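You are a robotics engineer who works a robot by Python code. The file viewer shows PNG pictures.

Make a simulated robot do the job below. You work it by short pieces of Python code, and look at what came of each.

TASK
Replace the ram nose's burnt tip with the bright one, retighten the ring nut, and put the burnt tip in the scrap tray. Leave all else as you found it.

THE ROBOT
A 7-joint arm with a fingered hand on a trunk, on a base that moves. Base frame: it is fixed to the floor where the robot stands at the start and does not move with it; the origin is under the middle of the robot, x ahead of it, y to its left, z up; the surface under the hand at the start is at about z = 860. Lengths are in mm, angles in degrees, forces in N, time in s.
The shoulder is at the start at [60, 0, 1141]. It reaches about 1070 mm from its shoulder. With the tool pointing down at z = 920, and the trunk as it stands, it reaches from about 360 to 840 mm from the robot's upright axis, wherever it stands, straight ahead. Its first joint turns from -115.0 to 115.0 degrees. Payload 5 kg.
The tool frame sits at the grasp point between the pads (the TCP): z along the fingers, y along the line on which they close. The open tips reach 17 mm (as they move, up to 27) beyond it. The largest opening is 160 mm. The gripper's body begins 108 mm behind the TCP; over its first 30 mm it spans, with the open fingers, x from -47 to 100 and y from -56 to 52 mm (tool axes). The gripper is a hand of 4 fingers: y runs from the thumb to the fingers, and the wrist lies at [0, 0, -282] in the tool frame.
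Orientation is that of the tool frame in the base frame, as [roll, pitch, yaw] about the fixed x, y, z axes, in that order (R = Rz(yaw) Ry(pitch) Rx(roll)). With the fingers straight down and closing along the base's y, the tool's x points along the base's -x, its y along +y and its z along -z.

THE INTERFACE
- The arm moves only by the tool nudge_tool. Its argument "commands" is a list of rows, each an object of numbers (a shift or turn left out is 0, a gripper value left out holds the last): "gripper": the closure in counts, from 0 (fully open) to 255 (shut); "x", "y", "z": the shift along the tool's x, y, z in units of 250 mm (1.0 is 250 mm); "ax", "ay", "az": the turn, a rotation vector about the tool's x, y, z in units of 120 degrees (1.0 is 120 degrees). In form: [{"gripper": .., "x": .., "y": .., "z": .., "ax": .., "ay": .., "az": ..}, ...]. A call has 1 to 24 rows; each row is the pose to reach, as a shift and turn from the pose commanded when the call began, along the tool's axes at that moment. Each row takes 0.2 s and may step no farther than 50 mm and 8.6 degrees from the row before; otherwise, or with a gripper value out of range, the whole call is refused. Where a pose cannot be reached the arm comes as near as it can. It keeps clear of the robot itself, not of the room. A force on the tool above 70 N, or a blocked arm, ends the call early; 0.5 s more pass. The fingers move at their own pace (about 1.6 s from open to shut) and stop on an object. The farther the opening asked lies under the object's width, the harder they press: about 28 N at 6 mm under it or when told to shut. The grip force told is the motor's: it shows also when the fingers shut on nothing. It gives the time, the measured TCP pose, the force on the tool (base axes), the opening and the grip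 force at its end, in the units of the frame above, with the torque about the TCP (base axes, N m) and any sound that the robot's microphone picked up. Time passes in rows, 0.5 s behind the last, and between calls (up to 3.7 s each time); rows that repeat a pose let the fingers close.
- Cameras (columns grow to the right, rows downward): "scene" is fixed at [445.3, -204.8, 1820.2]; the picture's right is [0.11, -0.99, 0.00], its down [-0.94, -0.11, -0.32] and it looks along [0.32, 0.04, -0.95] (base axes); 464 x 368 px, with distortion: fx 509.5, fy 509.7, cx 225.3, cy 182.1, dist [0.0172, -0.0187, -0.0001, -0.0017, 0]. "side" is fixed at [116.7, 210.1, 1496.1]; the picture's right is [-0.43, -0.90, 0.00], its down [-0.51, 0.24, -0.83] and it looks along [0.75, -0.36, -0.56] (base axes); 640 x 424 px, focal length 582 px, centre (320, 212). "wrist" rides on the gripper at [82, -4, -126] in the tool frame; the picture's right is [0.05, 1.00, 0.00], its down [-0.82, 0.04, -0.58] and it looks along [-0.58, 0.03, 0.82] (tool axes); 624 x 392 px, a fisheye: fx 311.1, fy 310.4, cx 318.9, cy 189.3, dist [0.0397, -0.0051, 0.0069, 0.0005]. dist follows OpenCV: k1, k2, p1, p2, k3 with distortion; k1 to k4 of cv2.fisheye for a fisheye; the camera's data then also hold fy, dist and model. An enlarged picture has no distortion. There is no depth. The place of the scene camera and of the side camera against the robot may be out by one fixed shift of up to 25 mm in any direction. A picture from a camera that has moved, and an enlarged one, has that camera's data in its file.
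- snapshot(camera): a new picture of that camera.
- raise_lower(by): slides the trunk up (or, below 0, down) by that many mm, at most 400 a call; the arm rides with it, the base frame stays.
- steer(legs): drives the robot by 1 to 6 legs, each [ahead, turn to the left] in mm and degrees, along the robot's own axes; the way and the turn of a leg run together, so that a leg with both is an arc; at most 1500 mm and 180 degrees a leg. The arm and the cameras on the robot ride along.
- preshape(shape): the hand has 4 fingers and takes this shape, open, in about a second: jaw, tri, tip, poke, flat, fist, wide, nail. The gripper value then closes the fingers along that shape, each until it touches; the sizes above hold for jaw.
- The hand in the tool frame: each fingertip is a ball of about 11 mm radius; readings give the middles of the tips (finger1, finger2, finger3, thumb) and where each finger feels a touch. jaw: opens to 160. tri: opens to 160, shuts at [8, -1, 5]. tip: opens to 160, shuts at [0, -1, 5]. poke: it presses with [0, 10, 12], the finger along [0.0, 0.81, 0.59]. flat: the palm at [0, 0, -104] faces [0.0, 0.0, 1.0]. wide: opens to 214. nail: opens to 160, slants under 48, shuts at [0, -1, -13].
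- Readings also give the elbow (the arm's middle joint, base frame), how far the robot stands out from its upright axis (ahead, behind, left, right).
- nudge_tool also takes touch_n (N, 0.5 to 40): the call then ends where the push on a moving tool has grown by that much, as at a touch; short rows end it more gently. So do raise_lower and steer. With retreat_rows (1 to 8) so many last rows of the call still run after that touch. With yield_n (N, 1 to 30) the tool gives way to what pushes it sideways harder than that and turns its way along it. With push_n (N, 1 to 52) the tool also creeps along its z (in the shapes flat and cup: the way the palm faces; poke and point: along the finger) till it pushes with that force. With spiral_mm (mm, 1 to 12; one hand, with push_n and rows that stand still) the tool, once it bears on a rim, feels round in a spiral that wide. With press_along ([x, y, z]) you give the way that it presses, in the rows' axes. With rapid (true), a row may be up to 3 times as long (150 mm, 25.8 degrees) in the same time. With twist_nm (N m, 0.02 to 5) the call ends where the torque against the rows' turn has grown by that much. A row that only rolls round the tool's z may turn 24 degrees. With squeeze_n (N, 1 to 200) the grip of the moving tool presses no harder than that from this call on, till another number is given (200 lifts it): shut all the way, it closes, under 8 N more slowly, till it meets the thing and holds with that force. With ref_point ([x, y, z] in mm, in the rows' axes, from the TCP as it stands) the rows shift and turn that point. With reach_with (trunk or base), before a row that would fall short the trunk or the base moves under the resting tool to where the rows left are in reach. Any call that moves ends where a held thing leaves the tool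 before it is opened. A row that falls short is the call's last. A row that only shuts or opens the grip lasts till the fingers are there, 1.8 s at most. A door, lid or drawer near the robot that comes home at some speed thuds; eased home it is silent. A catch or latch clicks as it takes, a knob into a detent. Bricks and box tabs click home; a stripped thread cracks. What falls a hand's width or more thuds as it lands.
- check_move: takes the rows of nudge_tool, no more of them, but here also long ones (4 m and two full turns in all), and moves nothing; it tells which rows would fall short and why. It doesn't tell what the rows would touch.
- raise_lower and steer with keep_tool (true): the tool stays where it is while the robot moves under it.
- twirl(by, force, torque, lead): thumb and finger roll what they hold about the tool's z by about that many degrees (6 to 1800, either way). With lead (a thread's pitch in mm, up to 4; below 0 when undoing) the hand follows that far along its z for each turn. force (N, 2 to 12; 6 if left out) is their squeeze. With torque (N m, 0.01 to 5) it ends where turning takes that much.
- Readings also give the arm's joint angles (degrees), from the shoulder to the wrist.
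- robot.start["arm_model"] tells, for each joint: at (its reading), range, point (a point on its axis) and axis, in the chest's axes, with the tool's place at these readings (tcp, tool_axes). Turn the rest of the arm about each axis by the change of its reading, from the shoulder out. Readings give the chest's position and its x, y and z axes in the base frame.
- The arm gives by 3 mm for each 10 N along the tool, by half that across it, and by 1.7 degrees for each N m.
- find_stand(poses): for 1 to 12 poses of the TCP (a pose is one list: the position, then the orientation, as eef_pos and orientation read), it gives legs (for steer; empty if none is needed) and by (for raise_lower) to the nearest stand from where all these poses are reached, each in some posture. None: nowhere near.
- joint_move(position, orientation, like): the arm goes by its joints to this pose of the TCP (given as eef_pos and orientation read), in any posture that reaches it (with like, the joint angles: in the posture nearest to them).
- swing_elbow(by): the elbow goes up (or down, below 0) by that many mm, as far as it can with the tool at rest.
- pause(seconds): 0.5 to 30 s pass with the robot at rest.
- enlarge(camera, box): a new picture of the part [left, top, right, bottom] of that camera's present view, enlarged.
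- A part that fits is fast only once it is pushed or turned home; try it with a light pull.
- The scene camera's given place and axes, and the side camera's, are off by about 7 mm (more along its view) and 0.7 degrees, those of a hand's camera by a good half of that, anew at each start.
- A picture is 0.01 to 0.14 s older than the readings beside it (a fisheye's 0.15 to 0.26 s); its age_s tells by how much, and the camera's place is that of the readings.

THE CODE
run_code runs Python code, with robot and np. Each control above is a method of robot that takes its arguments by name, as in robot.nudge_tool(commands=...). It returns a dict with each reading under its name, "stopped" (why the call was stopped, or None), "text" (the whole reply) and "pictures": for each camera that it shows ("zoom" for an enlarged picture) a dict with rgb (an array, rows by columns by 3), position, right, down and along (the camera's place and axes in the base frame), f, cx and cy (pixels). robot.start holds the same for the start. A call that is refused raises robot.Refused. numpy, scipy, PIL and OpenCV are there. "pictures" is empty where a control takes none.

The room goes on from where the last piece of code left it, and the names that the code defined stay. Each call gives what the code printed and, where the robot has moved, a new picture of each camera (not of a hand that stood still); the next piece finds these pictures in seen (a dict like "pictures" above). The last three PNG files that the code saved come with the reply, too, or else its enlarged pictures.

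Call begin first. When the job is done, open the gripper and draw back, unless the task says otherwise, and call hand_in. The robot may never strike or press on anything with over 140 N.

Request:
begin()

```text
The code runs in /workdir/runs/start0.
clock: 0.0
eef_pos: [531.7, 120.3, 1171.0]
orientation: [179.9, 0.1, -179.9]
contact_force: [0.4, -0.1, -0.5]
wrist_torque: [0.0, 0.03, 0.0]
grip_width: 160.1
grip_force: 0.0
shape: jaw
fingertips: [[29.9, 90.3, 7.1], [-0.3, 90.6, 6.9], [-30.3, 89.8, 6.7], [0.2, -92.5, 4.2]]
joint angles: [-7.6, 8.6, 7.5, 96.5, -27.4, 89.2, -100.9]
elbow: [154.2, 19.9, 1514.8]
trunk travel left (down, up): [-750.0, 240.0]
robot x, y, heading: [2.9, 1.2, -0.2]
stands out: [584.0, 302.0, 345.0, 345.0]
chest position: [-0.4, -0.1, 1140.7]
chest axes: [[1.0, 0.0, 0.0], [0.0, 1.0, -0.0001], [0.0, 0.0001, 1.0]]
at 0 s; pictures: scene, wrist, side
```

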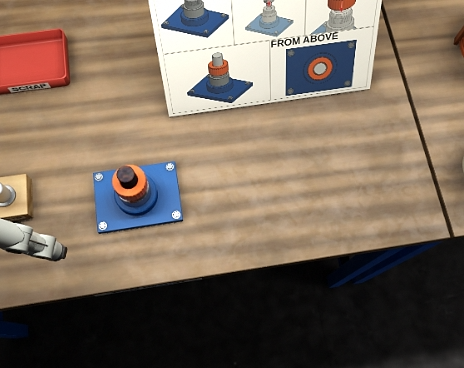

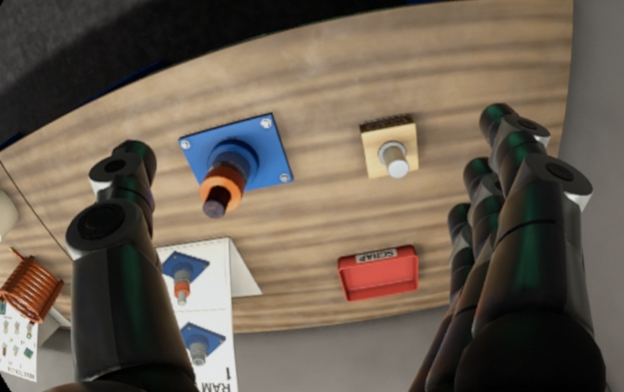

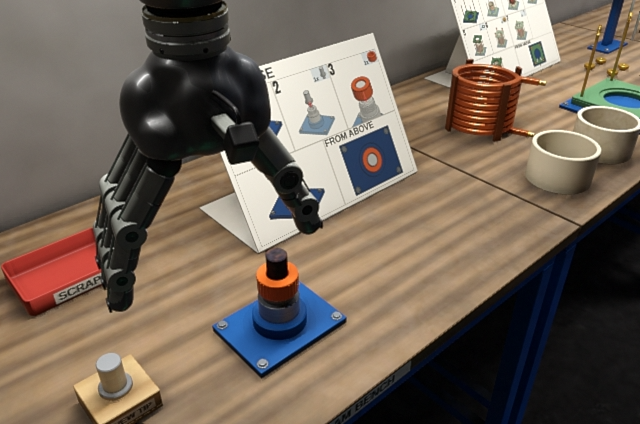

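```python
import numpy as np, json
from PIL import Image
s=robot.start
print(s.keys())
for k,v in s.items():
    if k not in('pictures','text'): print(k,v)
for c,p in s['pictures'].items():
    print(c,{k:v for k,v in p.items() if k!='rgb'})
def save(p,name): Image.fromarray(p['rgb']).save(name)
r=robot.enlarge(camera='side',box=[200,230,360,390]); save(r['pictures']['zoom'],'a.png'); print(r['text'])
r=robot.enlarge(camera='side',box=[220,20,430,230]); save(r['pictures']['zoom'],'b.png')
r=robot.enlarge(camera='side',box=[60,330,180,424]); save(r['pictures']['zoom'],'c.png')
```

```text
dict_keys(['stopped', 'text', 'clock', 'eef_pos', 'orientation', 'contact_force', 'wrist_torque', 'grip_width', 'grip_force', 'shape', 'fingertips', 'joint angles', 'elbow', 'trunk travel left (down, up)', 'robot x, y, heading', 'stands out', 'chest position', 'chest axes', 'pictures', 'arm_model'])
stopped None
clock 0.0
eef_pos [531.7, 120.3, 1171.0]
orientation [179.9, 0.1, -179.9]
contact_force [0.4, -0.1, -0.5]
wrist_torque [0.0, 0.03, 0.0]
grip_width 160.1
grip_force 0.0
shape jaw
fingertips [[29.9, 90.3, 7.1], [-0.3, 90.6, 6.9], [-30.3, 89.8, 6.7], [0.2, -92.5, 4.2]]
joint angles [-7.6, 8.6, 7.5, 96.5, -27.4, 89.2, -100.9]
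elbow [154.2, 19.9, 1514.8]
trunk travel left (down, up) [-750.0, 240.0]
robot x, y, heading [2.9, 1.2, -0.2]
stands out [584.0, 302.0, 345.0, 345.0]
chest position [-0.4, -0.1, 1140.7]
chest axes [[1.0, 0.0, 0.0], [0.0, 1.0, -0.0001], [0.0, 0.0001, 1.0]]
arm_model {'at': [-7.6, 8.63, 7.5, 96.53, -27.43, 89.24, -100.94], 'range': [[-112.0, 112.0], [-18.0, 155.0], [-147.0, 147.0], [2.0, 147.0], [-164.0, 164.0], [-164.0, 164.0], [-172.0, 172.0]], 'point': [[60.0, -0.1, -99.9], [60.0, -0.1, 0.1], [77.2, 2.2, 114.8], [155.2, 17.8, 376.7], [282.5, 51.8, 382.1], [531.4, 120.0, 312.6], [531.4, 120.1, 242.6]], 'axis': [[0.0, 0.0001, -1.0], [-0.1323, 0.9912, 0.0001], [0.1487, 0.0198, 0.9887], [-0.2591, 0.9656, 0.0197], [0.9312, 0.2552, -0.2601], [0.1644, 0.8502, -0.5001], [0.0, 0.0, -1.0]], 'slides': [False, False, False, False, False, False, False], 'tcp': [531.4, 120.1, 30.9], 'tool_axes': [[-1.0, 0.0001, 0.0], [0.0001, 1.0, 0.0], [0.0, 0.0, -1.0]]}
scene {'position': array([ 445.3, -204.8, 1820.2]), 'right': array([ 0.1137, -0.9935,  0.    ]), 'down': array([-0.9421, -0.1078, -0.3174]), 'along': array([ 0.3154,  0.0361, -0.9483]), 'f': 509.5, 'cx': 225.3, 'cy': 182.1, 'fy': 509.7, 'dist': array([ 0.0172, -0.0187, -0.0001, -0.0017,  0.    ]), 'model': 'radial', 'age_s': 0.047}
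wrist {'position': array([ 447.7,  115.3, 1296.7]), 'right': array([-0.0505,  0.9988, -0.0013]), 'down': array([0.8153, 0.042 , 0.5775]), 'along': array([ 0.5769,  0.0281, -0.8164]), 'f': 311.1, 'cx': 318.9, 'cy': 189.3, 'fy': 310.4, 'dist': array([ 0.0397, -0.0051,  0.0069,  0.0005]), 'model': 'fisheye', 'age_s': 0.215}
side {'position': array([ 116.7,  210.1, 1496.1]), 'right': array([-0.4315, -0.9021,  0.    ]), 'down': array([-0.5056,  0.2419, -0.8282]), 'along': array([ 0.7471, -0.3574, -0.5605]), 'f': 582.5, 'cx': 320.0, 'cy': 212.0, 'age_s': 0.019}
2.65 times; it has an f, cx and cy of its own
at 0 s; pictures: a.png, b.png, c.png
```

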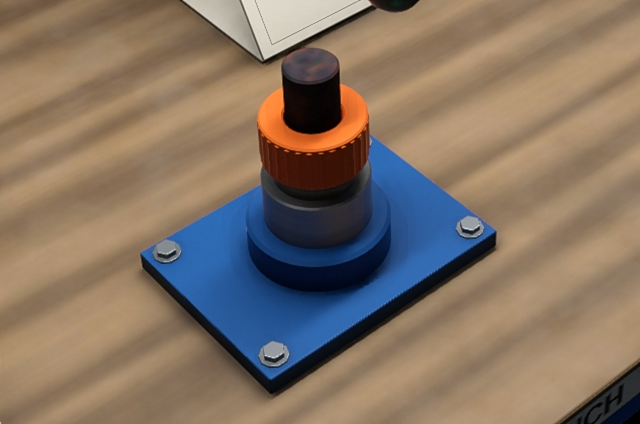

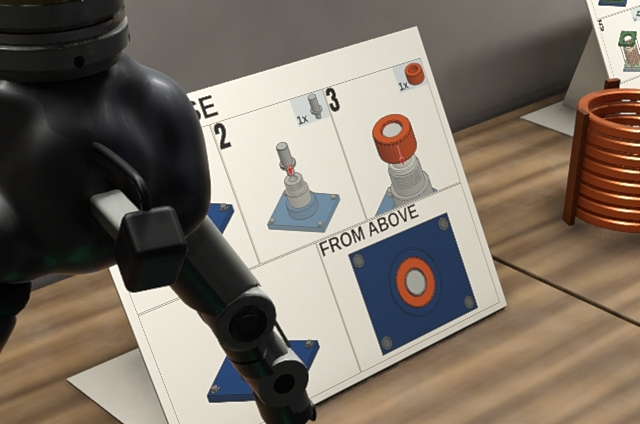

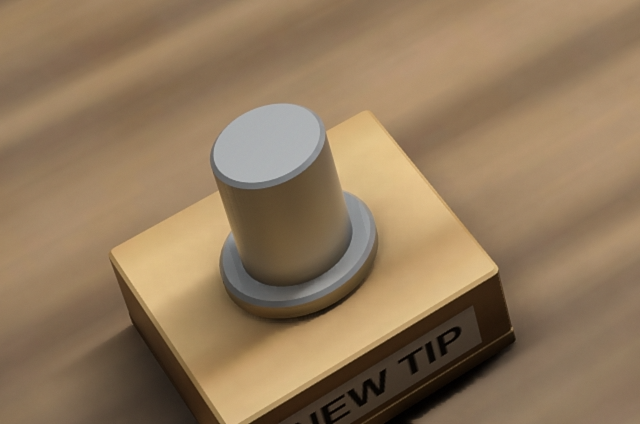

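```python
Z={}
r=robot.enlarge(camera='side',box=[280,55,390,135]); save(r['pictures']['zoom'],'a.png'); Z['sheet']=r['pictures']['zoom']
r=robot.enlarge(camera='scene',box=[145,0,390,120]); save(r['pictures']['zoom'],'b.png')
r=robot.enlarge(camera='scene',box=[85,150,195,240]); save(r['pictures']['zoom'],'c.png'); Z['scene_ram']=r['pictures']['zoom']
print({k:v for k,v in Z['scene_ram'].items() if k!='rgb'}, Z['scene_ram']['rgb'].shape)
```

```text
{'position': array([ 445.3, -204.8, 1820.2]), 'right': array([ 0.1137, -0.9935,  0.    ]), 'down': array([-0.9421, -0.1078, -0.3174]), 'along': array([ 0.3154,  0.0361, -0.9483]), 'f': 2117.2, 'cx': 585.5, 'cy': 133.2, 'age_s': 0.047} (374, 464, 3)
at 0 s; pictures: a.png, b.png, c.png
```

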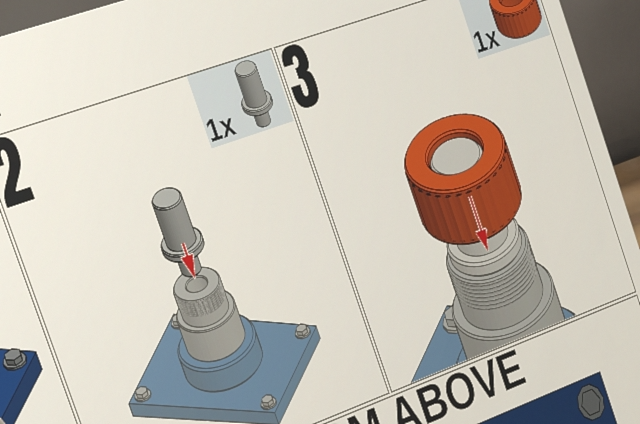

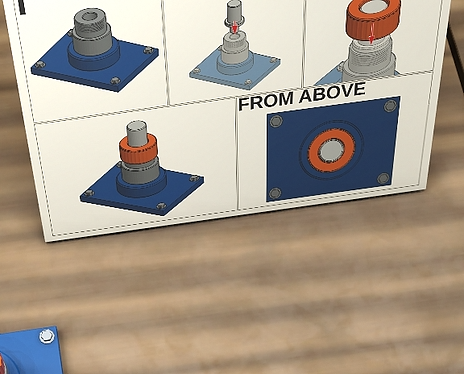

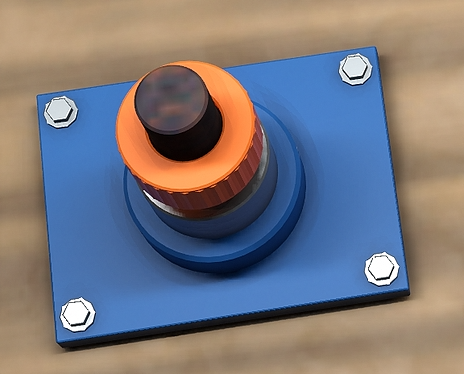

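```python
r=robot.enlarge(camera='wrist',box=[165,105,305,225]); save(r['pictures']['zoom'],'a.png'); Z['w_ram']=r['pictures']['zoom']
r=robot.enlarge(camera='wrist',box=[345,105,435,190]); save(r['pictures']['zoom'],'b.png'); Z['w_tip']=r['pictures']['zoom']
r=robot.enlarge(camera='wrist',box=[140,230,280,392]); save(r['pictures']['zoom'],'c.png')
print({k:v for k,v in Z['w_ram'].items() if k!='rgb'}, Z['w_ram']['rgb'].shape)
```

```text
{'position': array([ 447.7,  115.3, 1296.7]), 'right': array([-0.0505,  0.9988, -0.0013]), 'down': array([0.8153, 0.042 , 0.5775]), 'along': array([ 0.5769,  0.0281, -0.8164]), 'f': 1243.7, 'cx': 679.4, 'cy': 421.0, 'age_s': 0.215} (624, 624, 3)
at 0 s; pictures: a.png, b.png, c.png
```

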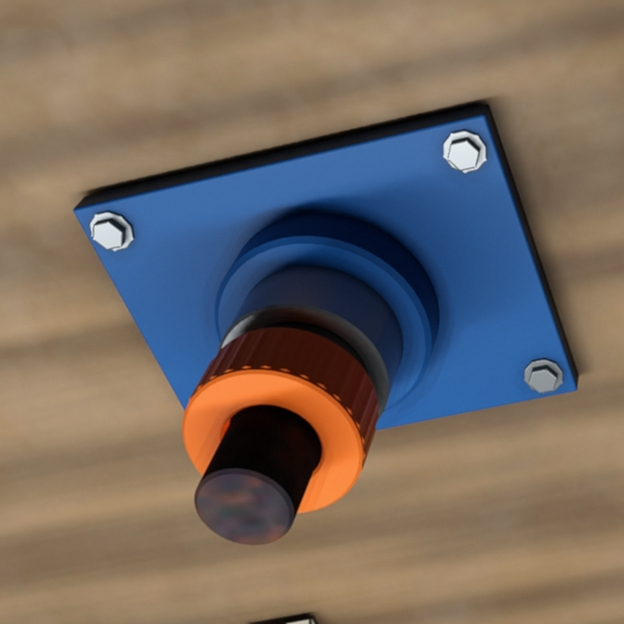

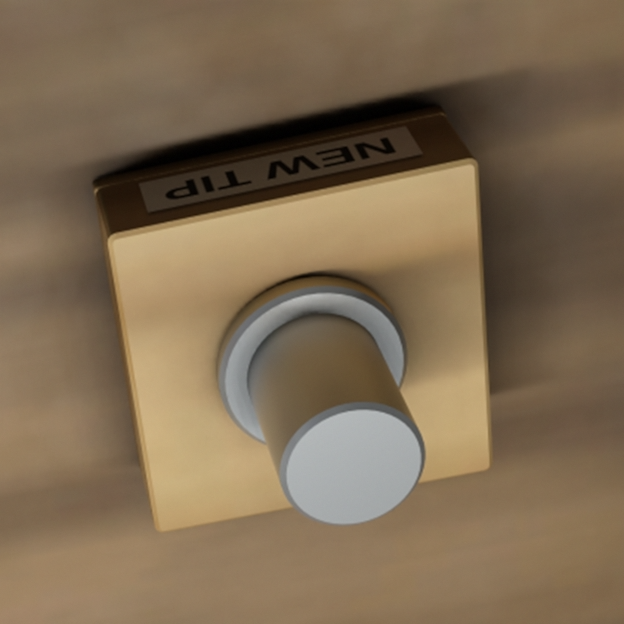

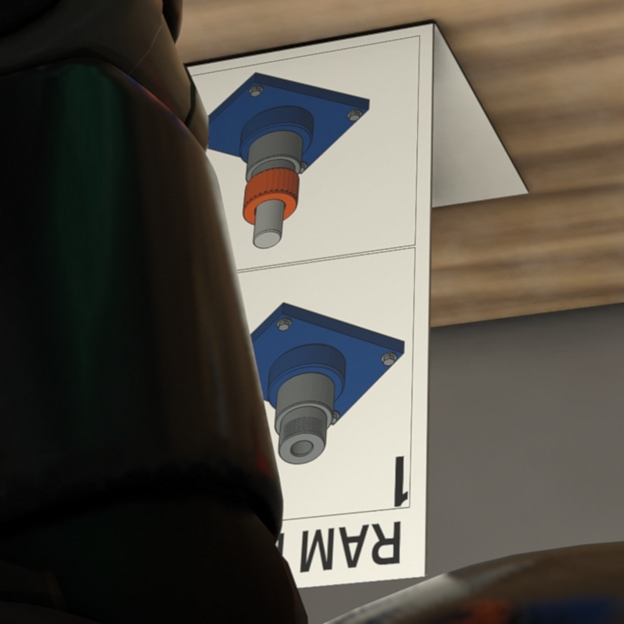

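```python
import cv2
from scipy.spatial.transform import Rotation as Rot
Z['side_ram']=robot.enlarge(camera='side',box=[200,230,360,390])['pictures']['zoom']
Z['side_tip']=robot.enlarge(camera='side',box=[60,330,180,424])['pictures']['zoom']
def ray(p,u,v):
    x=(u-p['cx'])/p['f']; y=(v-p['cy'])/p.get('fy',p['f'])
    m=p.get('model')
    if m=='fisheye':
        q=cv2.fisheye.undistortPoints(np.array([[[x,y]]],float),np.eye(3),np.array(p['dist'],float))[0,0]; x,y=q
    elif m=='radial':
        q=cv2.undistortPoints(np.array([[[x,y]]],float),np.eye(3),np.array(p['dist'],float))[0,0]; x,y=q
    d=np.array(p['along'])+x*np.array(p['right'])+y*np.array(p['down'])
    return np.array(p['position'],float),d/np.linalg.norm(d)
def proj(p,X):
    d=np.array(X,float)-p['position']; c=np.array([d@p['right'],d@p['down'],d@p['along']])
    x,y=c[:2]/c[2]
    m=p.get('model')
    if m=='fisheye':
        r=np.hypot(c[0],c[1]); th=np.arctan2(r,c[2]); k=p['dist']
        td=th*(1+k[0]*th**2+k[1]*th**4+k[2]*th**6+k[3]*th**8); x,y=c[:2]/max(r,1e-9)*td
    elif m=='radial':
        k1,k2,p1,p2,k3=p['dist']; r2=x*x+y*y; f=1+k1*r2+k2*r2*r2+k3*r2**3
        x,y=x*f+2*p1*x*y+p2*(r2+2*x*x),y*f+p1*(r2+2*y*y)+2*p2*x*y
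    return np.array([p['cx']+p['f']*x,p['cy']+p.get('fy',p['f'])*y])
def tri(rays):
    A=np.zeros((3,3));b=np.zeros(3)
    for o,d in rays:
        M=np.eye(3)-np.outer(d,d);A+=M;b+=M@o
    X=np.linalg.solve(A,b)
    return X,[round(float(np.linalg.norm(np.cross(X-o,d))),1) for o,d in rays]
def onz(p,u,v,z):
    o,d=ray(p,u,v); return o+d*(z-o[2])/d[2]
np.set_printoptions(precision=2,suppress=True)
pts={'top':[(311,66),(171,99),(244,506)],
 'b_near_left':[(273,352),(77,314),(465,152)],
 'b_near_right':[(470,225),(381,269),(109,232)],
 'b_far_left':[(166,249),(59,110),(544,376)]}
for k,(a,b,c) in pts.items():
    R=[ray(Z['side_ram'],*a),ray(Z['scene_ram'],*b),ray(Z['w_ram'],*c)]
    print(k,tri(R),tri(R[:2]),tri([R[0],R[2]]),tri(R[1:]))
print('newtip',tri([ray(Z['side_tip'],268,144),ray(Z['w_tip'],352,464)]))
```

```text
top (array([707.86,  -6.43, 998.2 ]), [2.3, 6.9, 8.2]) (array([ 711.18,   -5.34, 1000.67]), [3.0, 3.0]) (array([ 666.01,    8.39, 1036.02]), [0.1, 0.1]) (array([709.24,  -6.05, 993.63]), [7.4, 7.4])
b_near_left (array([638.09,  48.25, 880.41]), [1.9, 7.5, 8.7]) (array([643.44,  48.73, 879.78]), [3.0, 3.0]) (array([617.42,  52.93, 906.96]), [1.1, 1.1]) (array([639.97,  49.22, 872.21]), [7.8, 7.8])
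b_near_right (array([675.65, -85.35, 881.01]), [2.0, 6.3, 8.1]) (array([680.42, -84.98, 880.82]), [2.1, 2.1]) (array([651.22, -71.49, 910.63]), [0.3, 0.3]) (array([676.4 , -85.87, 876.32]), [7.0, 7.0])
b_far_left (array([735.82,  75.21, 876.14]), [2.9, 7.2, 8.8]) (array([739.52,  75.82, 878.78]), [3.2, 3.2]) (array([703.13,  79.2 , 911.15]), [1.9, 1.9]) (array([739.78,  77.17, 865.31]), [7.5, 7.5])
newtip (array([650.67, 230.67, 959.28]), [2.8, 2.8])
at 0 s; pictures: 011_zoom.png, 012_zoom.png
```

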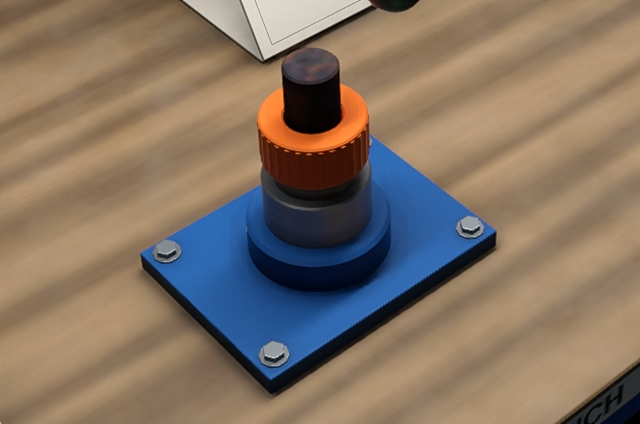

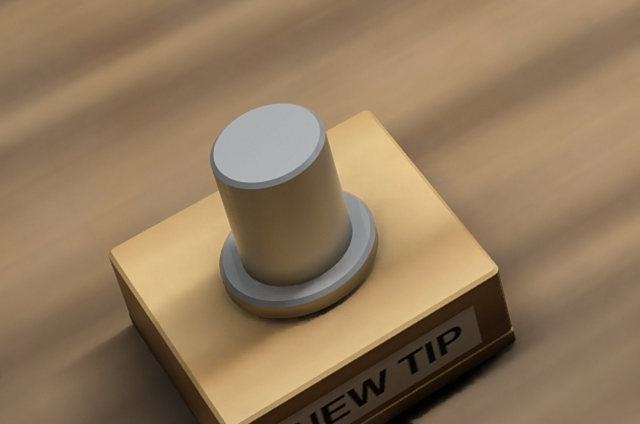

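```python
class S: pass
st=S(); st.r=robot.start; st.g=0
def RM(o): return Rot.from_euler('xyz',o,degrees=True).as_matrix()
def pose(r=None):
    r=r or st.r
    return np.array(r['eef_pos'],float),RM(r['orientation'])
def down(yaw=0):  # yaw=0: tool x along -x, y along +y
    return Rot.from_euler('z',yaw,degrees=True).as_matrix()@np.diag([-1.,1,-1])
def show(r,full=False):
    ks=['clock','stopped','eef_pos','orientation','contact_force','wrist_torque','grip_width','grip_force']
    print({k:r.get(k) for k in ks}, 'J',r.get('joint angles'))
    if full: print(r['text'])
def call(name,**kw):
    r=getattr(robot,name)(**kw)
    if 'eef_pos' in r: st.r=r
    return r
def row(d=(0,0,0),rv=(0,0,0),g=None):
    o=dict(x=d[0]/250,y=d[1]/250,z=d[2]/250,ax=rv[0]/120,ay=rv[1]/120,az=rv[2]/120)
    o={k:float(v) for k,v in o.items()}
    if g is not None: o['gripper']=float(g)
    return o
def rows_to(P,R=None,step=30,astep=7,hold=0,g=None):
    p0,R0=pose()
    if R is None: R=R0
    d=R0.T@(np.array(P,float)-p0); rv=Rot.from_matrix(R0.T@R).as_rotvec(degrees=True)
    n=int(max(1,np.ceil(np.linalg.norm(d)/step),np.ceil(np.linalg.norm(rv)/astep)))
    return [row(d*(i+1)/n,rv*(i+1)/n,g) for i in range(n)]+[row(d,rv,g)]*hold
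def go(P,R=None,step=30,astep=7,hold=1,g=None,quiet=False,**kw):
    if R is None: R=pose()[1]
    for _ in range(6):
        rows=rows_to(P,R,step,astep,hold,g)
        r=call('nudge_tool',commands=rows[:24],**kw)
        if r['stopped'] or len(rows)-hold<=24: break
    if not quiet: show(r)
    return r
views=[]
def look(tag=None):
    p=robot.snapshot(camera='wrist')['pictures']['wrist']; p['pose']=pose(); views.append(p)
    return p
def zoom_at(cam,p,X,half):
    u,v=proj(p,X); H,W=p['rgb'].shape[:2]
    box=[int(max(0,u-half)),int(max(0,v-half)),int(min(W,u+half)),int(min(H,v+half))]
    z=robot.enlarge(camera=cam,box=box)['pictures']['zoom']; z['pose']=pose(); z['cam']=cam
    return z
Z['w_ram']['pose']=pose(); Z['w_tip']['pose']=pose()
r=go([620,-10,1150],down(0))
print(r['text'])
p=look(); z1=zoom_at('wrist',p,[690,0,930],90); save(z1,'a.png')
z1t=zoom_at('wrist',p,[640,230,930],50); save(z1t,'b.png')
```

```text
{'clock': 1.8, 'stopped': None, 'eef_pos': [619.8, -10.4, 1150.8], 'orientation': [179.9, 0.0, -179.9], 'contact_force': [-0.2, 1.0, 0.1], 'wrist_torque': [0.01, 0.01, -0.03], 'grip_width': 160.1, 'grip_force': 0.1} J [2.8, 19.9, 2.2, 84.4, -27.5, 90.4, -117.3]
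clock: 1.8
eef_pos: [619.8, -10.4, 1150.8]
orientation: [179.9, 0.0, -179.9]
contact_force: [-0.2, 1.0, 0.1]
wrist_torque: [0.01, 0.01, -0.03]
grip_width: 160.1
grip_force: 0.1
shape: jaw
fingertips: [[30.2, 90.1, 5.9], [0.6, 90.3, 6.1], [-30.2, 89.9, 5.7], [0.2, -92.5, 4.2]]
joint angles: [2.8, 19.9, 2.2, 84.4, -27.5, 90.4, -117.3]
elbow: [223.8, -8.8, 1491.9]
joints allow a turn about the tool's z of: [360.0, -60.0]
trunk travel left (down, up): [-750.0, 240.0]
robot x, y, heading: [2.9, 1.2, -0.2]
stands out: [681.0, 302.0, 345.0, 345.0]
chest position: [-0.7, -0.0, 1140.7]
chest axes: [[1.0, 0.0001, 0.0002], [-0.0001, 1.0, -0.0002], [-0.0002, 0.0002, 1.0]]
at 2 s; pictures: scene, wrist, side, a.png, b.png
```

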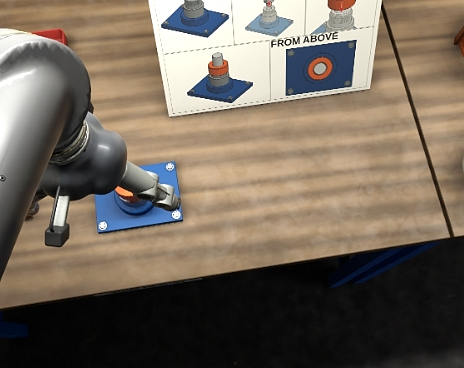

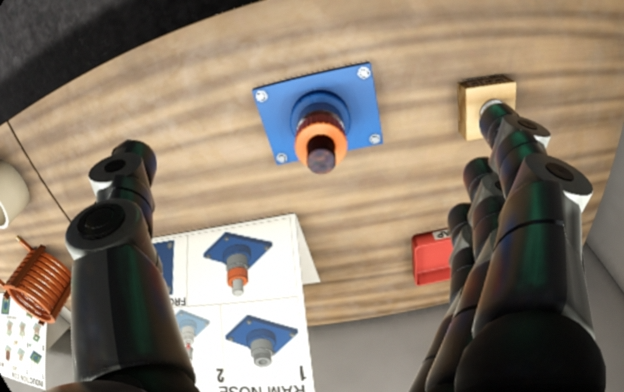

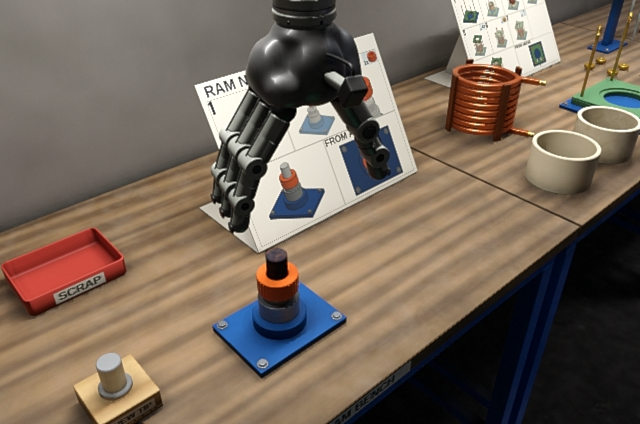

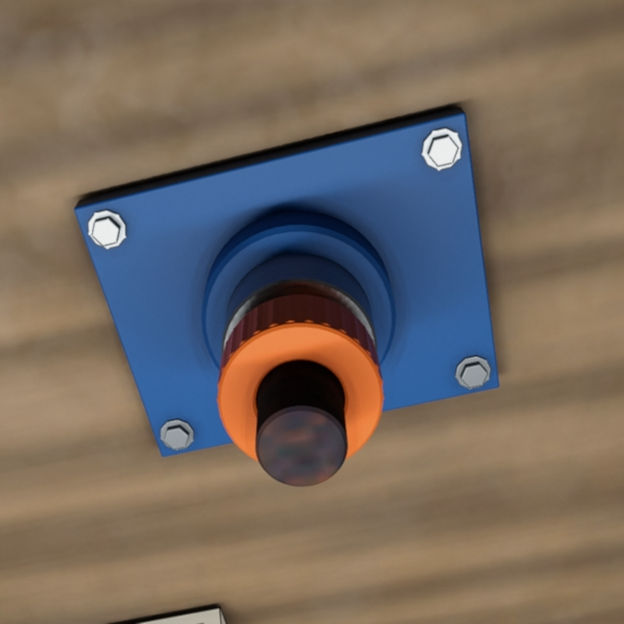

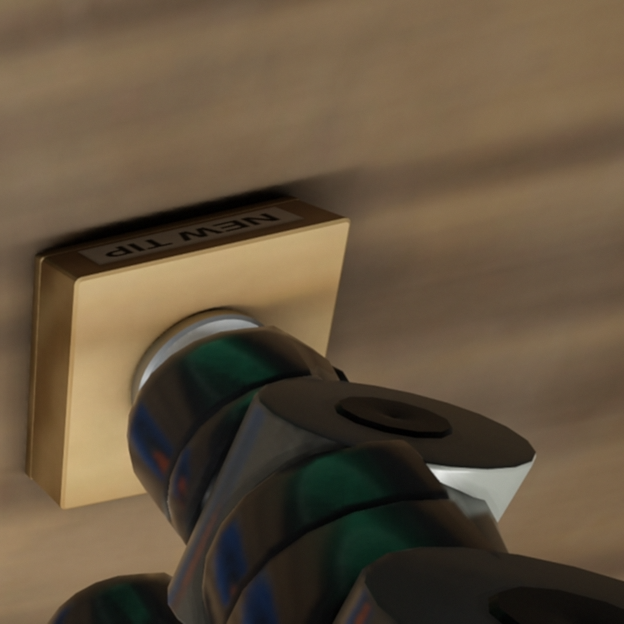

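```python
r=go([660,-60,1130],down(45))
p=look(); z2=zoom_at('wrist',p,[690,0,930],95); save(z2,'a.png')
r=go([690,40,1130],down(-90))
p=look(); z3=zoom_at('wrist',p,[690,0,930],95); save(z3,'b.png')
r=go([700,0,1130],down(-180))
p=look(); z4=zoom_at('wrist',p,[690,0,930],95); save(z4,'c.png')
```

```text
{'clock': 3.7, 'stopped': None, 'eef_pos': [657.7, -58.3, 1129.8], 'orientation': [180.0, -0.1, -135.0], 'contact_force': [-0.5, 0.0, 0.1], 'wrist_torque': [-0.01, -0.02, -0.01], 'grip_width': 160.1, 'grip_force': 0.0} J [11.5, 27.2, 8.6, 76.8, -31.0, 91.1, -165.0]
{'clock': 8.2, 'stopped': None, 'eef_pos': [691.0, 39.0, 1128.8], 'orientation': [-180.0, 0.4, 89.4], 'contact_force': [-0.4, 0.5, 0.2], 'wrist_torque': [0.01, 0.01, -0.02], 'grip_width': 160.1, 'grip_force': 0.1} J [-12.1, 32.7, -13.6, 69.0, -21.4, 94.6, -28.8]
{'clock': 11.2, 'stopped': None, 'eef_pos': [700.3, -1.4, 1131.8], 'orientation': [-179.6, -0.1, 0.2], 'contact_force': [0.3, -0.7, -0.5], 'wrist_torque': [0.01, 0.01, 0.03], 'grip_width': 160.1, 'grip_force': 0.1} J [-19.5, 36.8, -34.2, 66.7, -9.8, 98.4, 47.7]
at 11 s; pictures: scene, wrist, side, a.png, b.png, c.png
```

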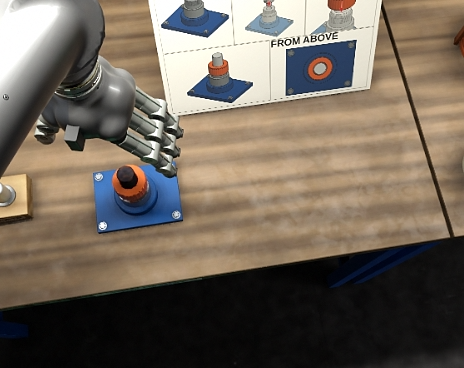

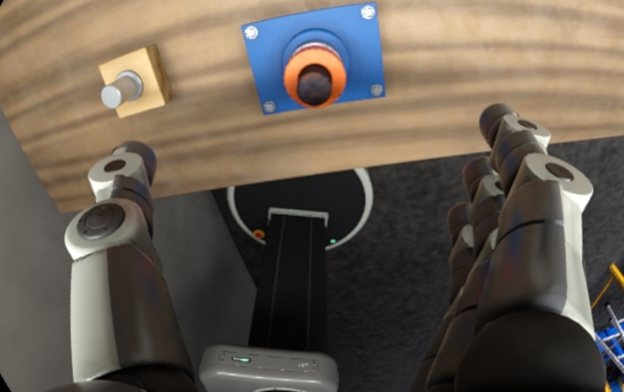

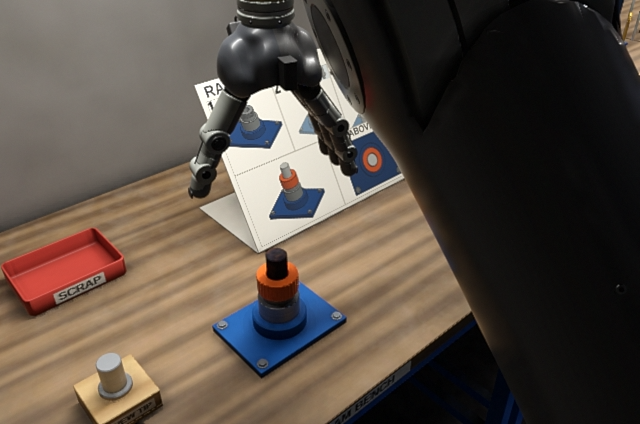

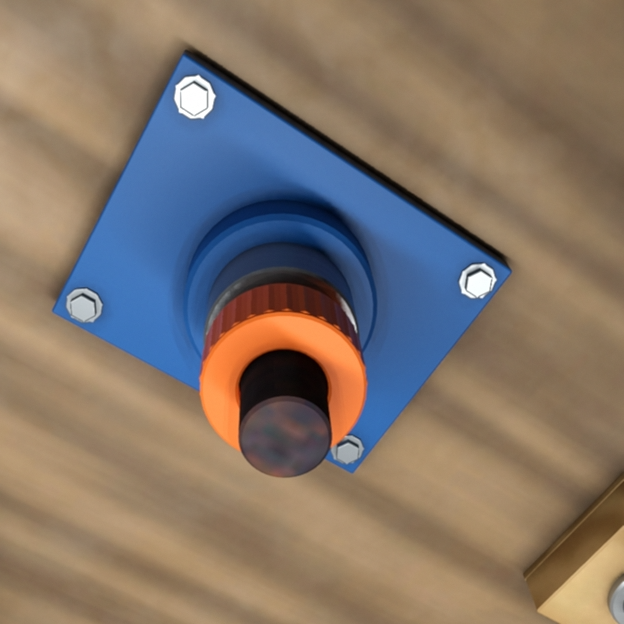

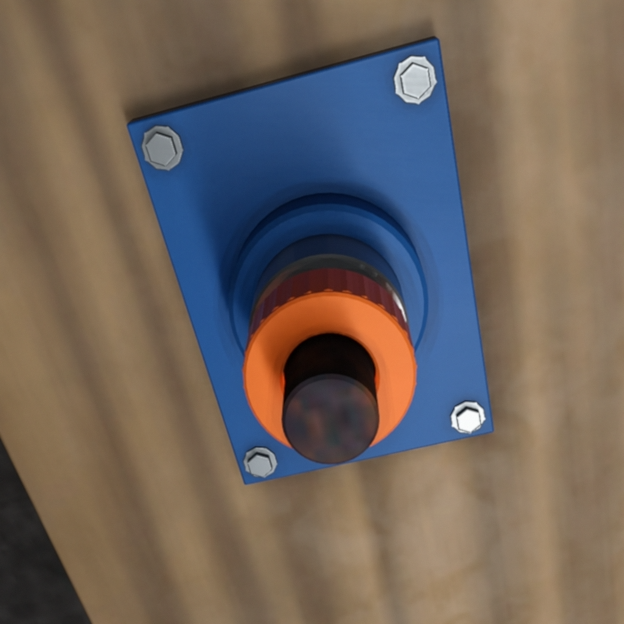

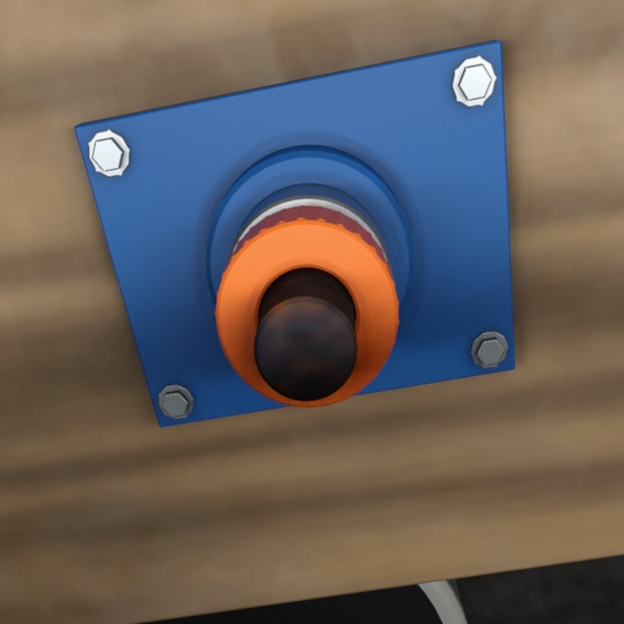

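```python
from scipy.optimize import least_squares
obs=[(Z['w_ram'],dict(NL=(465,152),NR=(109,232),FL=(544,376),top=(244,506))),
(z1,dict(NL=(441,149),NR=(106,230),FL=(473,372),FR=(177,435),top=(301,446))),
(z2,dict(NR=(194,98),NL=(478,282),FR=(83,305),FL=(347,450),top=(285,436))),
(z3,dict(NL=(161,148),FL=(415,79),NR=(260,462),FR=(467,417),top=(330,419))),
(z4,dict(FL=(108,154),FR=(474,81),NL=(176,402),NR=(490,349),top=(305,348)))]
for p,_ in obs:
    P,R=p['pose']; print(R.T@(p['position']-P),R.T@p['along'],R.T@p['right'])
def fixw(p,c):
    q=dict(p); P,R=p['pose']; dR=R@Rot.from_rotvec(c[3:6],degrees=True).as_matrix()@R.T
    q['position']=p['position']+R@c[:3]
    for k in('right','down','along'): q[k]=dR@p[k]
    return q
names=['NL','NR','FL','FR','top']
def res(x):
    c=x[:6]; X=dict(zip(names,x[6:].reshape(-1,3))); o=[]
    for p,d in obs:
        q=fixw(p,c)
        for k,uv in d.items(): o+=list((proj(q,X[k])-uv)/2)
    o+=list(c[:3]/4)+list(c[3:]/0.5)
    return np.array(o)
x0=np.r_[np.zeros(6),640,48,880,676,-85,880,736,75,880,770,-60,880,700,-5,1000]
sol=least_squares(res,x0); cw=sol.x[:6]; XP=dict(zip(names,sol.x[6:].reshape(-1,3)))
print(cw,XP,res(sol.x)*2)
print(np.mean([XP[k] for k in names[:4]],0))
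print(np.sqrt(np.diag(np.linalg.inv(sol.jac.T@sol.jac))))
```

```text
[  83.79   -4.63 -125.85] [-0.58  0.03  0.82] [0.05 1.   0.  ]
[  82.81   -4.64 -125.61] [-0.58  0.03  0.82] [ 0.05  1.   -0.  ]
[  82.38   -4.38 -125.36] [-0.58  0.03  0.82] [ 0.05  1.   -0.  ]
[  80.49   -4.35 -124.46] [-0.58  0.03  0.82] [0.05 1.   0.  ]
[  81.03   -3.5  -126.04] [-0.58  0.03  0.82] [0.05 1.   0.  ]
[-4.41  2.92 -0.71  0.02 -0.12 -0.48] {'NL': array([634.01,  52.1 , 884.62]), 'NR': array([670.96, -77.96, 889.37]), 'FL': array([727.9 ,  78.96, 882.92]), 'FR': array([762.85, -52.23, 890.73]), 'top': array([ 699.07,   -0.07, 1005.09])} [-0.6   2.15 -0.92  2.59 -1.71  0.94 -0.11  0.2   3.48 -2.6   2.6  -4.18
 -0.56 -2.28 -1.71 -3.04  0.22 -2.79  1.92  0.89 -3.6   0.41 -1.53 -0.25
 -6.1  -2.45 -4.31  0.95  3.66 -4.95  6.88 -3.48 -1.17  0.69  0.48  5.03
  2.19 -0.87 -2.    7.8  -6.12 -1.49  7.09  6.17  3.51 -2.98 -1.37  3.34
 -2.2   1.46 -0.35  0.08 -0.48 -1.91]
[698.93   0.22 886.91]
[1.2  0.95 3.98 0.14 0.23 0.15 0.44 0.4  4.45 0.45 0.5  4.53 0.49 0.56
 4.61 0.68 0.5  4.75 0.34 0.32 4.12]
at 11 s; pictures: none, as the robot has not moved
```

```python
show(st.r)
r=robot.snapshot(camera='wrist'); print(r['text']); print(r.keys())
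print({k:v for k,v in r['pictures']['wrist'].items() if k!='rgb'})
print({k:v for k,v in z4.items() if k!='rgb'})
print({k:v for k,v in views[-1].items() if k!='rgb'})
r=call('pause',seconds=1); show(r)
r=robot.snapshot(camera='wrist'); print({k:v for k,v in r['pictures']['wrist'].items() if k!='rgb'})
for p,_ in obs:
    P,R=p['pose']; print(np.round(R.T@p['along'],4).tolist(),np.round(R.T@p['right'],4).tolist())
```

```text
{'clock': 11.2, 'stopped': None, 'eef_pos': [700.3, -1.4, 1131.8], 'orientation': [-179.6, -0.1, 0.2], 'contact_force': [0.3, -0.7, -0.5], 'wrist_torque': [0.01, 0.01, 0.03], 'grip_width': 160.1, 'grip_force': 0.1} J [-19.5, 36.8, -34.2, 66.7, -9.8, 98.4, 47.7]
taken
dict_keys(['stopped', 'text', 'taken', 'pictures'])
{'position': array([ 781.1,    1.5, 1258. ]), 'right': array([ 0.05, -1.  , -0.01]), 'down': array([-0.82, -0.05,  0.58]), 'along': array([-0.57, -0.03, -0.82]), 'f': 311.1, 'cx': 318.9, 'cy': 189.3, 'fy': 310.4, 'dist': array([ 0.04, -0.01,  0.01,  0.  ]), 'model': 'fisheye', 'age_s': 0.216}
{'position': array([ 781.1,    1.5, 1258. ]), 'right': array([ 0.05, -1.  , -0.01]), 'down': array([-0.82, -0.05,  0.58]), 'along': array([-0.57, -0.03, -0.82]), 'f': 879.5, 'cx': 318.5, 'cy': 641.5, 'age_s': 0.216, 'pose': (array([ 700.3,   -1.4, 1131.8]), array([[ 1.  ,  0.  ,  0.  ],
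       [ 0.  , -1.  ,  0.01],
       [ 0.  , -0.01, -1.  ]])), 'cam': 'wrist'}
{'position': array([ 781.1,    1.5, 1258. ]), 'right': array([ 0.05, -1.  , -0.01]), 'down': array([-0.82, -0.05,  0.58]), 'along': array([-0.57, -0.03, -0.82]), 'f': 311.1, 'cx': 318.9, 'cy': 189.3, 'fy': 310.4, 'dist': array([ 0.04, -0.01,  0.01,  0.  ]), 'model': 'fisheye', 'age_s': 0.216, 'pose': (array([ 700.3,   -1.4, 1131.8]), array([[ 1.  ,  0.  ,  0.  ],
       [ 0.  , -1.  ,  0.01],
       [ 0.  , -0.01, -1.  ]]))}
{'clock': 12.2, 'stopped': None, 'eef_pos': [700.4, -1.3, 1131.4], 'orientation': [-179.7, -0.2, 0.4], 'contact_force': [-0.7, -0.6, -1.1], 'wrist_torque': [-0.01, 0.02, 0.02], 'grip_width': 160.1, 'grip_force': 0.1} J [-19.5, 36.8, -34.2, 66.7, -9.8, 98.3, 47.5]
{'position': array([ 781.5,    3.3, 1257.2]), 'right': array([ 0.06, -1.  , -0.01]), 'down': array([-0.82, -0.05,  0.57]), 'along': array([-0.57, -0.03, -0.82]), 'f': 311.1, 'cx': 318.9, 'cy': 189.3, 'fy': 310.4, 'dist': array([ 0.04, -0.01,  0.01,  0.  ]), 'model': 'fisheye', 'age_s': 0.214}
[-0.5755, 0.0257, 0.8175] [0.0488, 0.9989, 0.003]
[-0.5767, 0.0288, 0.8165] [0.0496, 0.9988, -0.0001]
[-0.5777, 0.0334, 0.8156] [0.0529, 0.9986, -0.0034]
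[-0.5755, 0.0305, 0.8172] [0.054, 0.9985, 0.0007]
[-0.5761, 0.029, 0.8169] [0.0507, 0.9987, 0.0004]
at 12 s; pictures: scene, wrist, side
```

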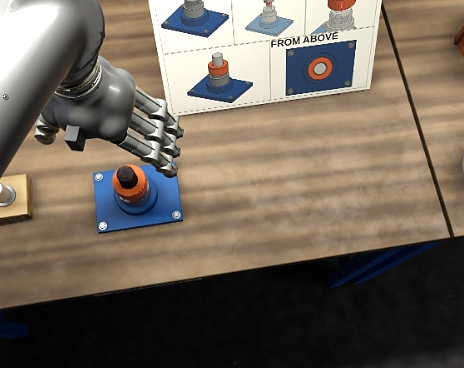

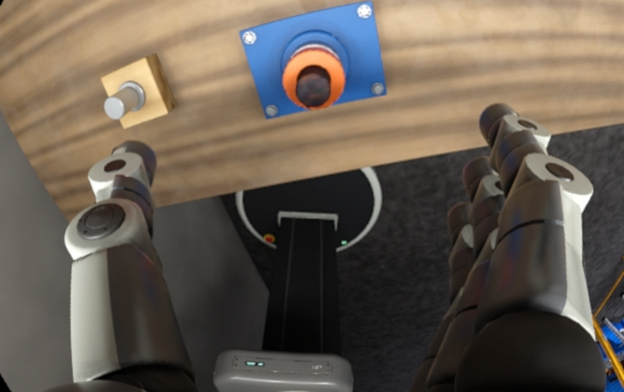

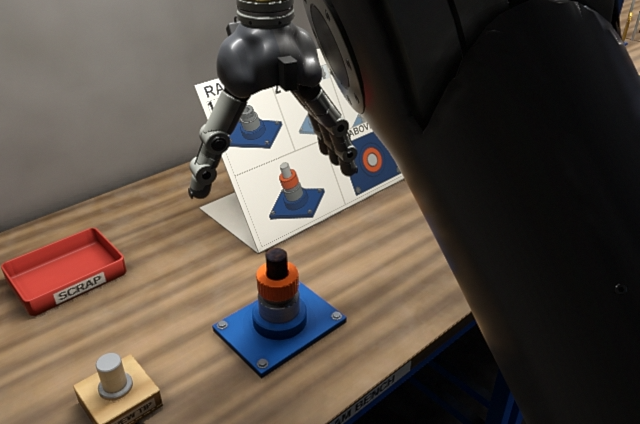

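```python
def look():
    call('pause',seconds=0.7)
    p=robot.snapshot(camera='wrist')['pictures']['wrist']; p['pose']=pose(); views.append(p)
    return p
RAM=np.array([699,0,930.])
p=look(); z4=zoom_at('wrist',p,RAM,95); save(z4,'a.png'); z4t=zoom_at('wrist',p,[650,230,940],45)
r=go([690,40,1100],down(-90))
p=look(); z3=zoom_at('wrist',p,RAM,105); save(z3,'b.png')
r=go([660,-60,1100],down(40))
p=look(); z2=zoom_at('wrist',p,RAM,105); save(z2,'c.png'); z2t=zoom_at('wrist',p,[650,230,940],45)
```

```text
{'clock': 16.1, 'stopped': None, 'eef_pos': [690.9, 40.7, 1099.1], 'orientation': [-180.0, 0.1, 90.0], 'contact_force': [1.5, -0.5, -0.9], 'wrist_torque': [-0.03, 0.03, 0.0], 'grip_width': 160.1, 'grip_force': 0.0} J [-12.0, 33.4, -13.2, 72.1, -19.0, 89.9, -27.6]
{'clock': 20.9, 'stopped': None, 'eef_pos': [658.9, -61.9, 1100.5], 'orientation': [-179.9, 0.0, -139.8], 'contact_force': [0.1, 0.5, -0.5], 'wrist_torque': [-0.02, -0.02, -0.02], 'grip_width': 160.1, 'grip_force': 0.1} J [12.2, 28.0, 9.0, 80.0, -29.5, 85.8, -157.9]
at 22 s; pictures: scene, wrist, side, a.png, b.png, c.png
```

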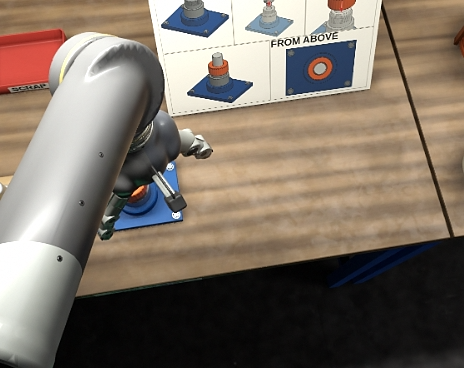

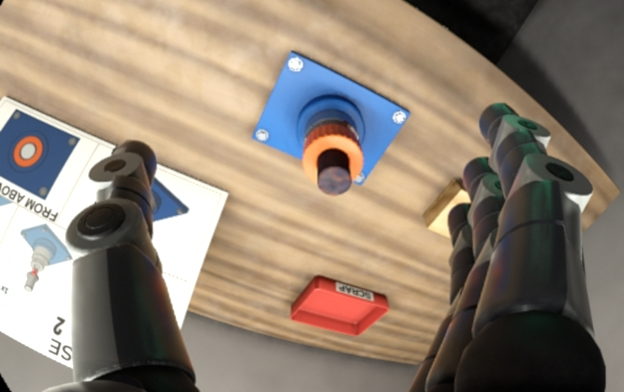

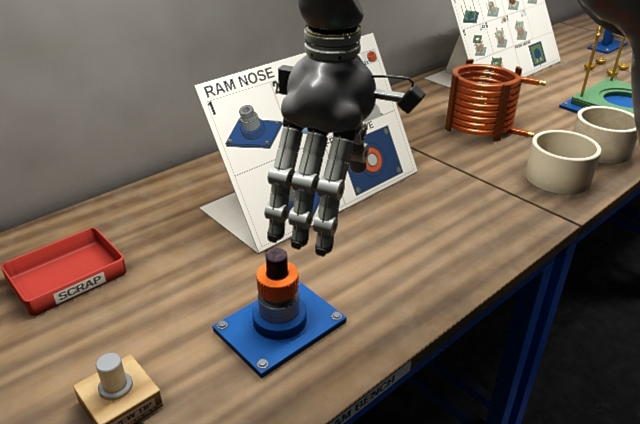

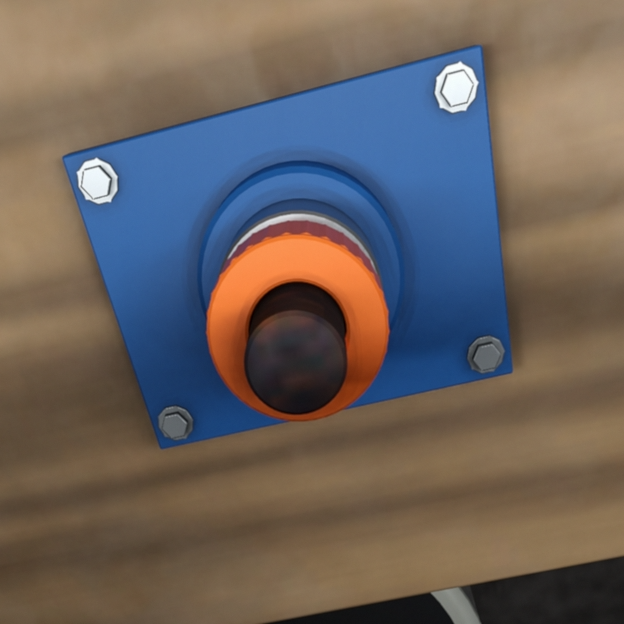

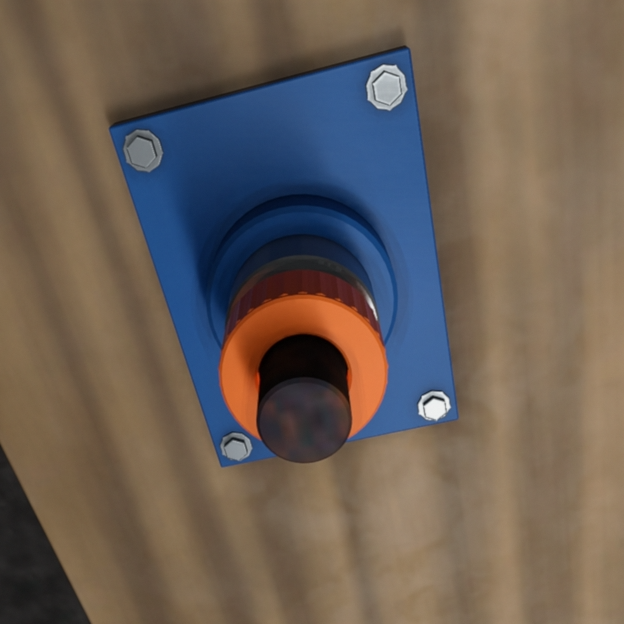

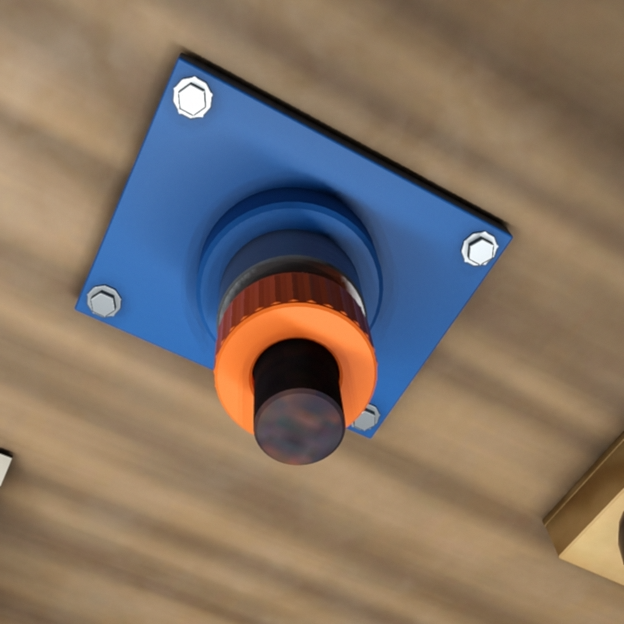

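```python
r=go([620,-10,1070],down(0))
p=look(); z1=zoom_at('wrist',p,RAM,115); save(z1,'a.png')
r=go([560,130,1060],down(0))
p=look(); z5=zoom_at('wrist',p,RAM,105); save(z5,'b.png'); z5t=zoom_at('wrist',p,[650,230,940],55); save(z5t,'c.png')
```

```text
{'clock': 23.3, 'stopped': None, 'eef_pos': [620.3, -9.3, 1069.5], 'orientation': [179.9, -0.2, 179.8], 'contact_force': [0.5, -0.6, -0.1], 'wrist_torque': [0.01, -0.02, 0.04], 'grip_width': 160.1, 'grip_force': 0.0} J [3.8, 23.2, 3.8, 91.6, -23.3, 77.2, -111.2]
{'clock': 25.8, 'stopped': None, 'eef_pos': [559.6, 130.0, 1061.9], 'orientation': [179.9, -0.2, 179.9], 'contact_force': [-0.6, -0.2, 0.7], 'wrist_torque': [0.0, -0.02, -0.04], 'grip_width': 160.1, 'grip_force': 0.1} J [-7.4, 17.4, 8.5, 101.6, -22.8, 72.2, -93.1]
at 27 s; pictures: scene, wrist, side, a.png, b.png, c.png
```

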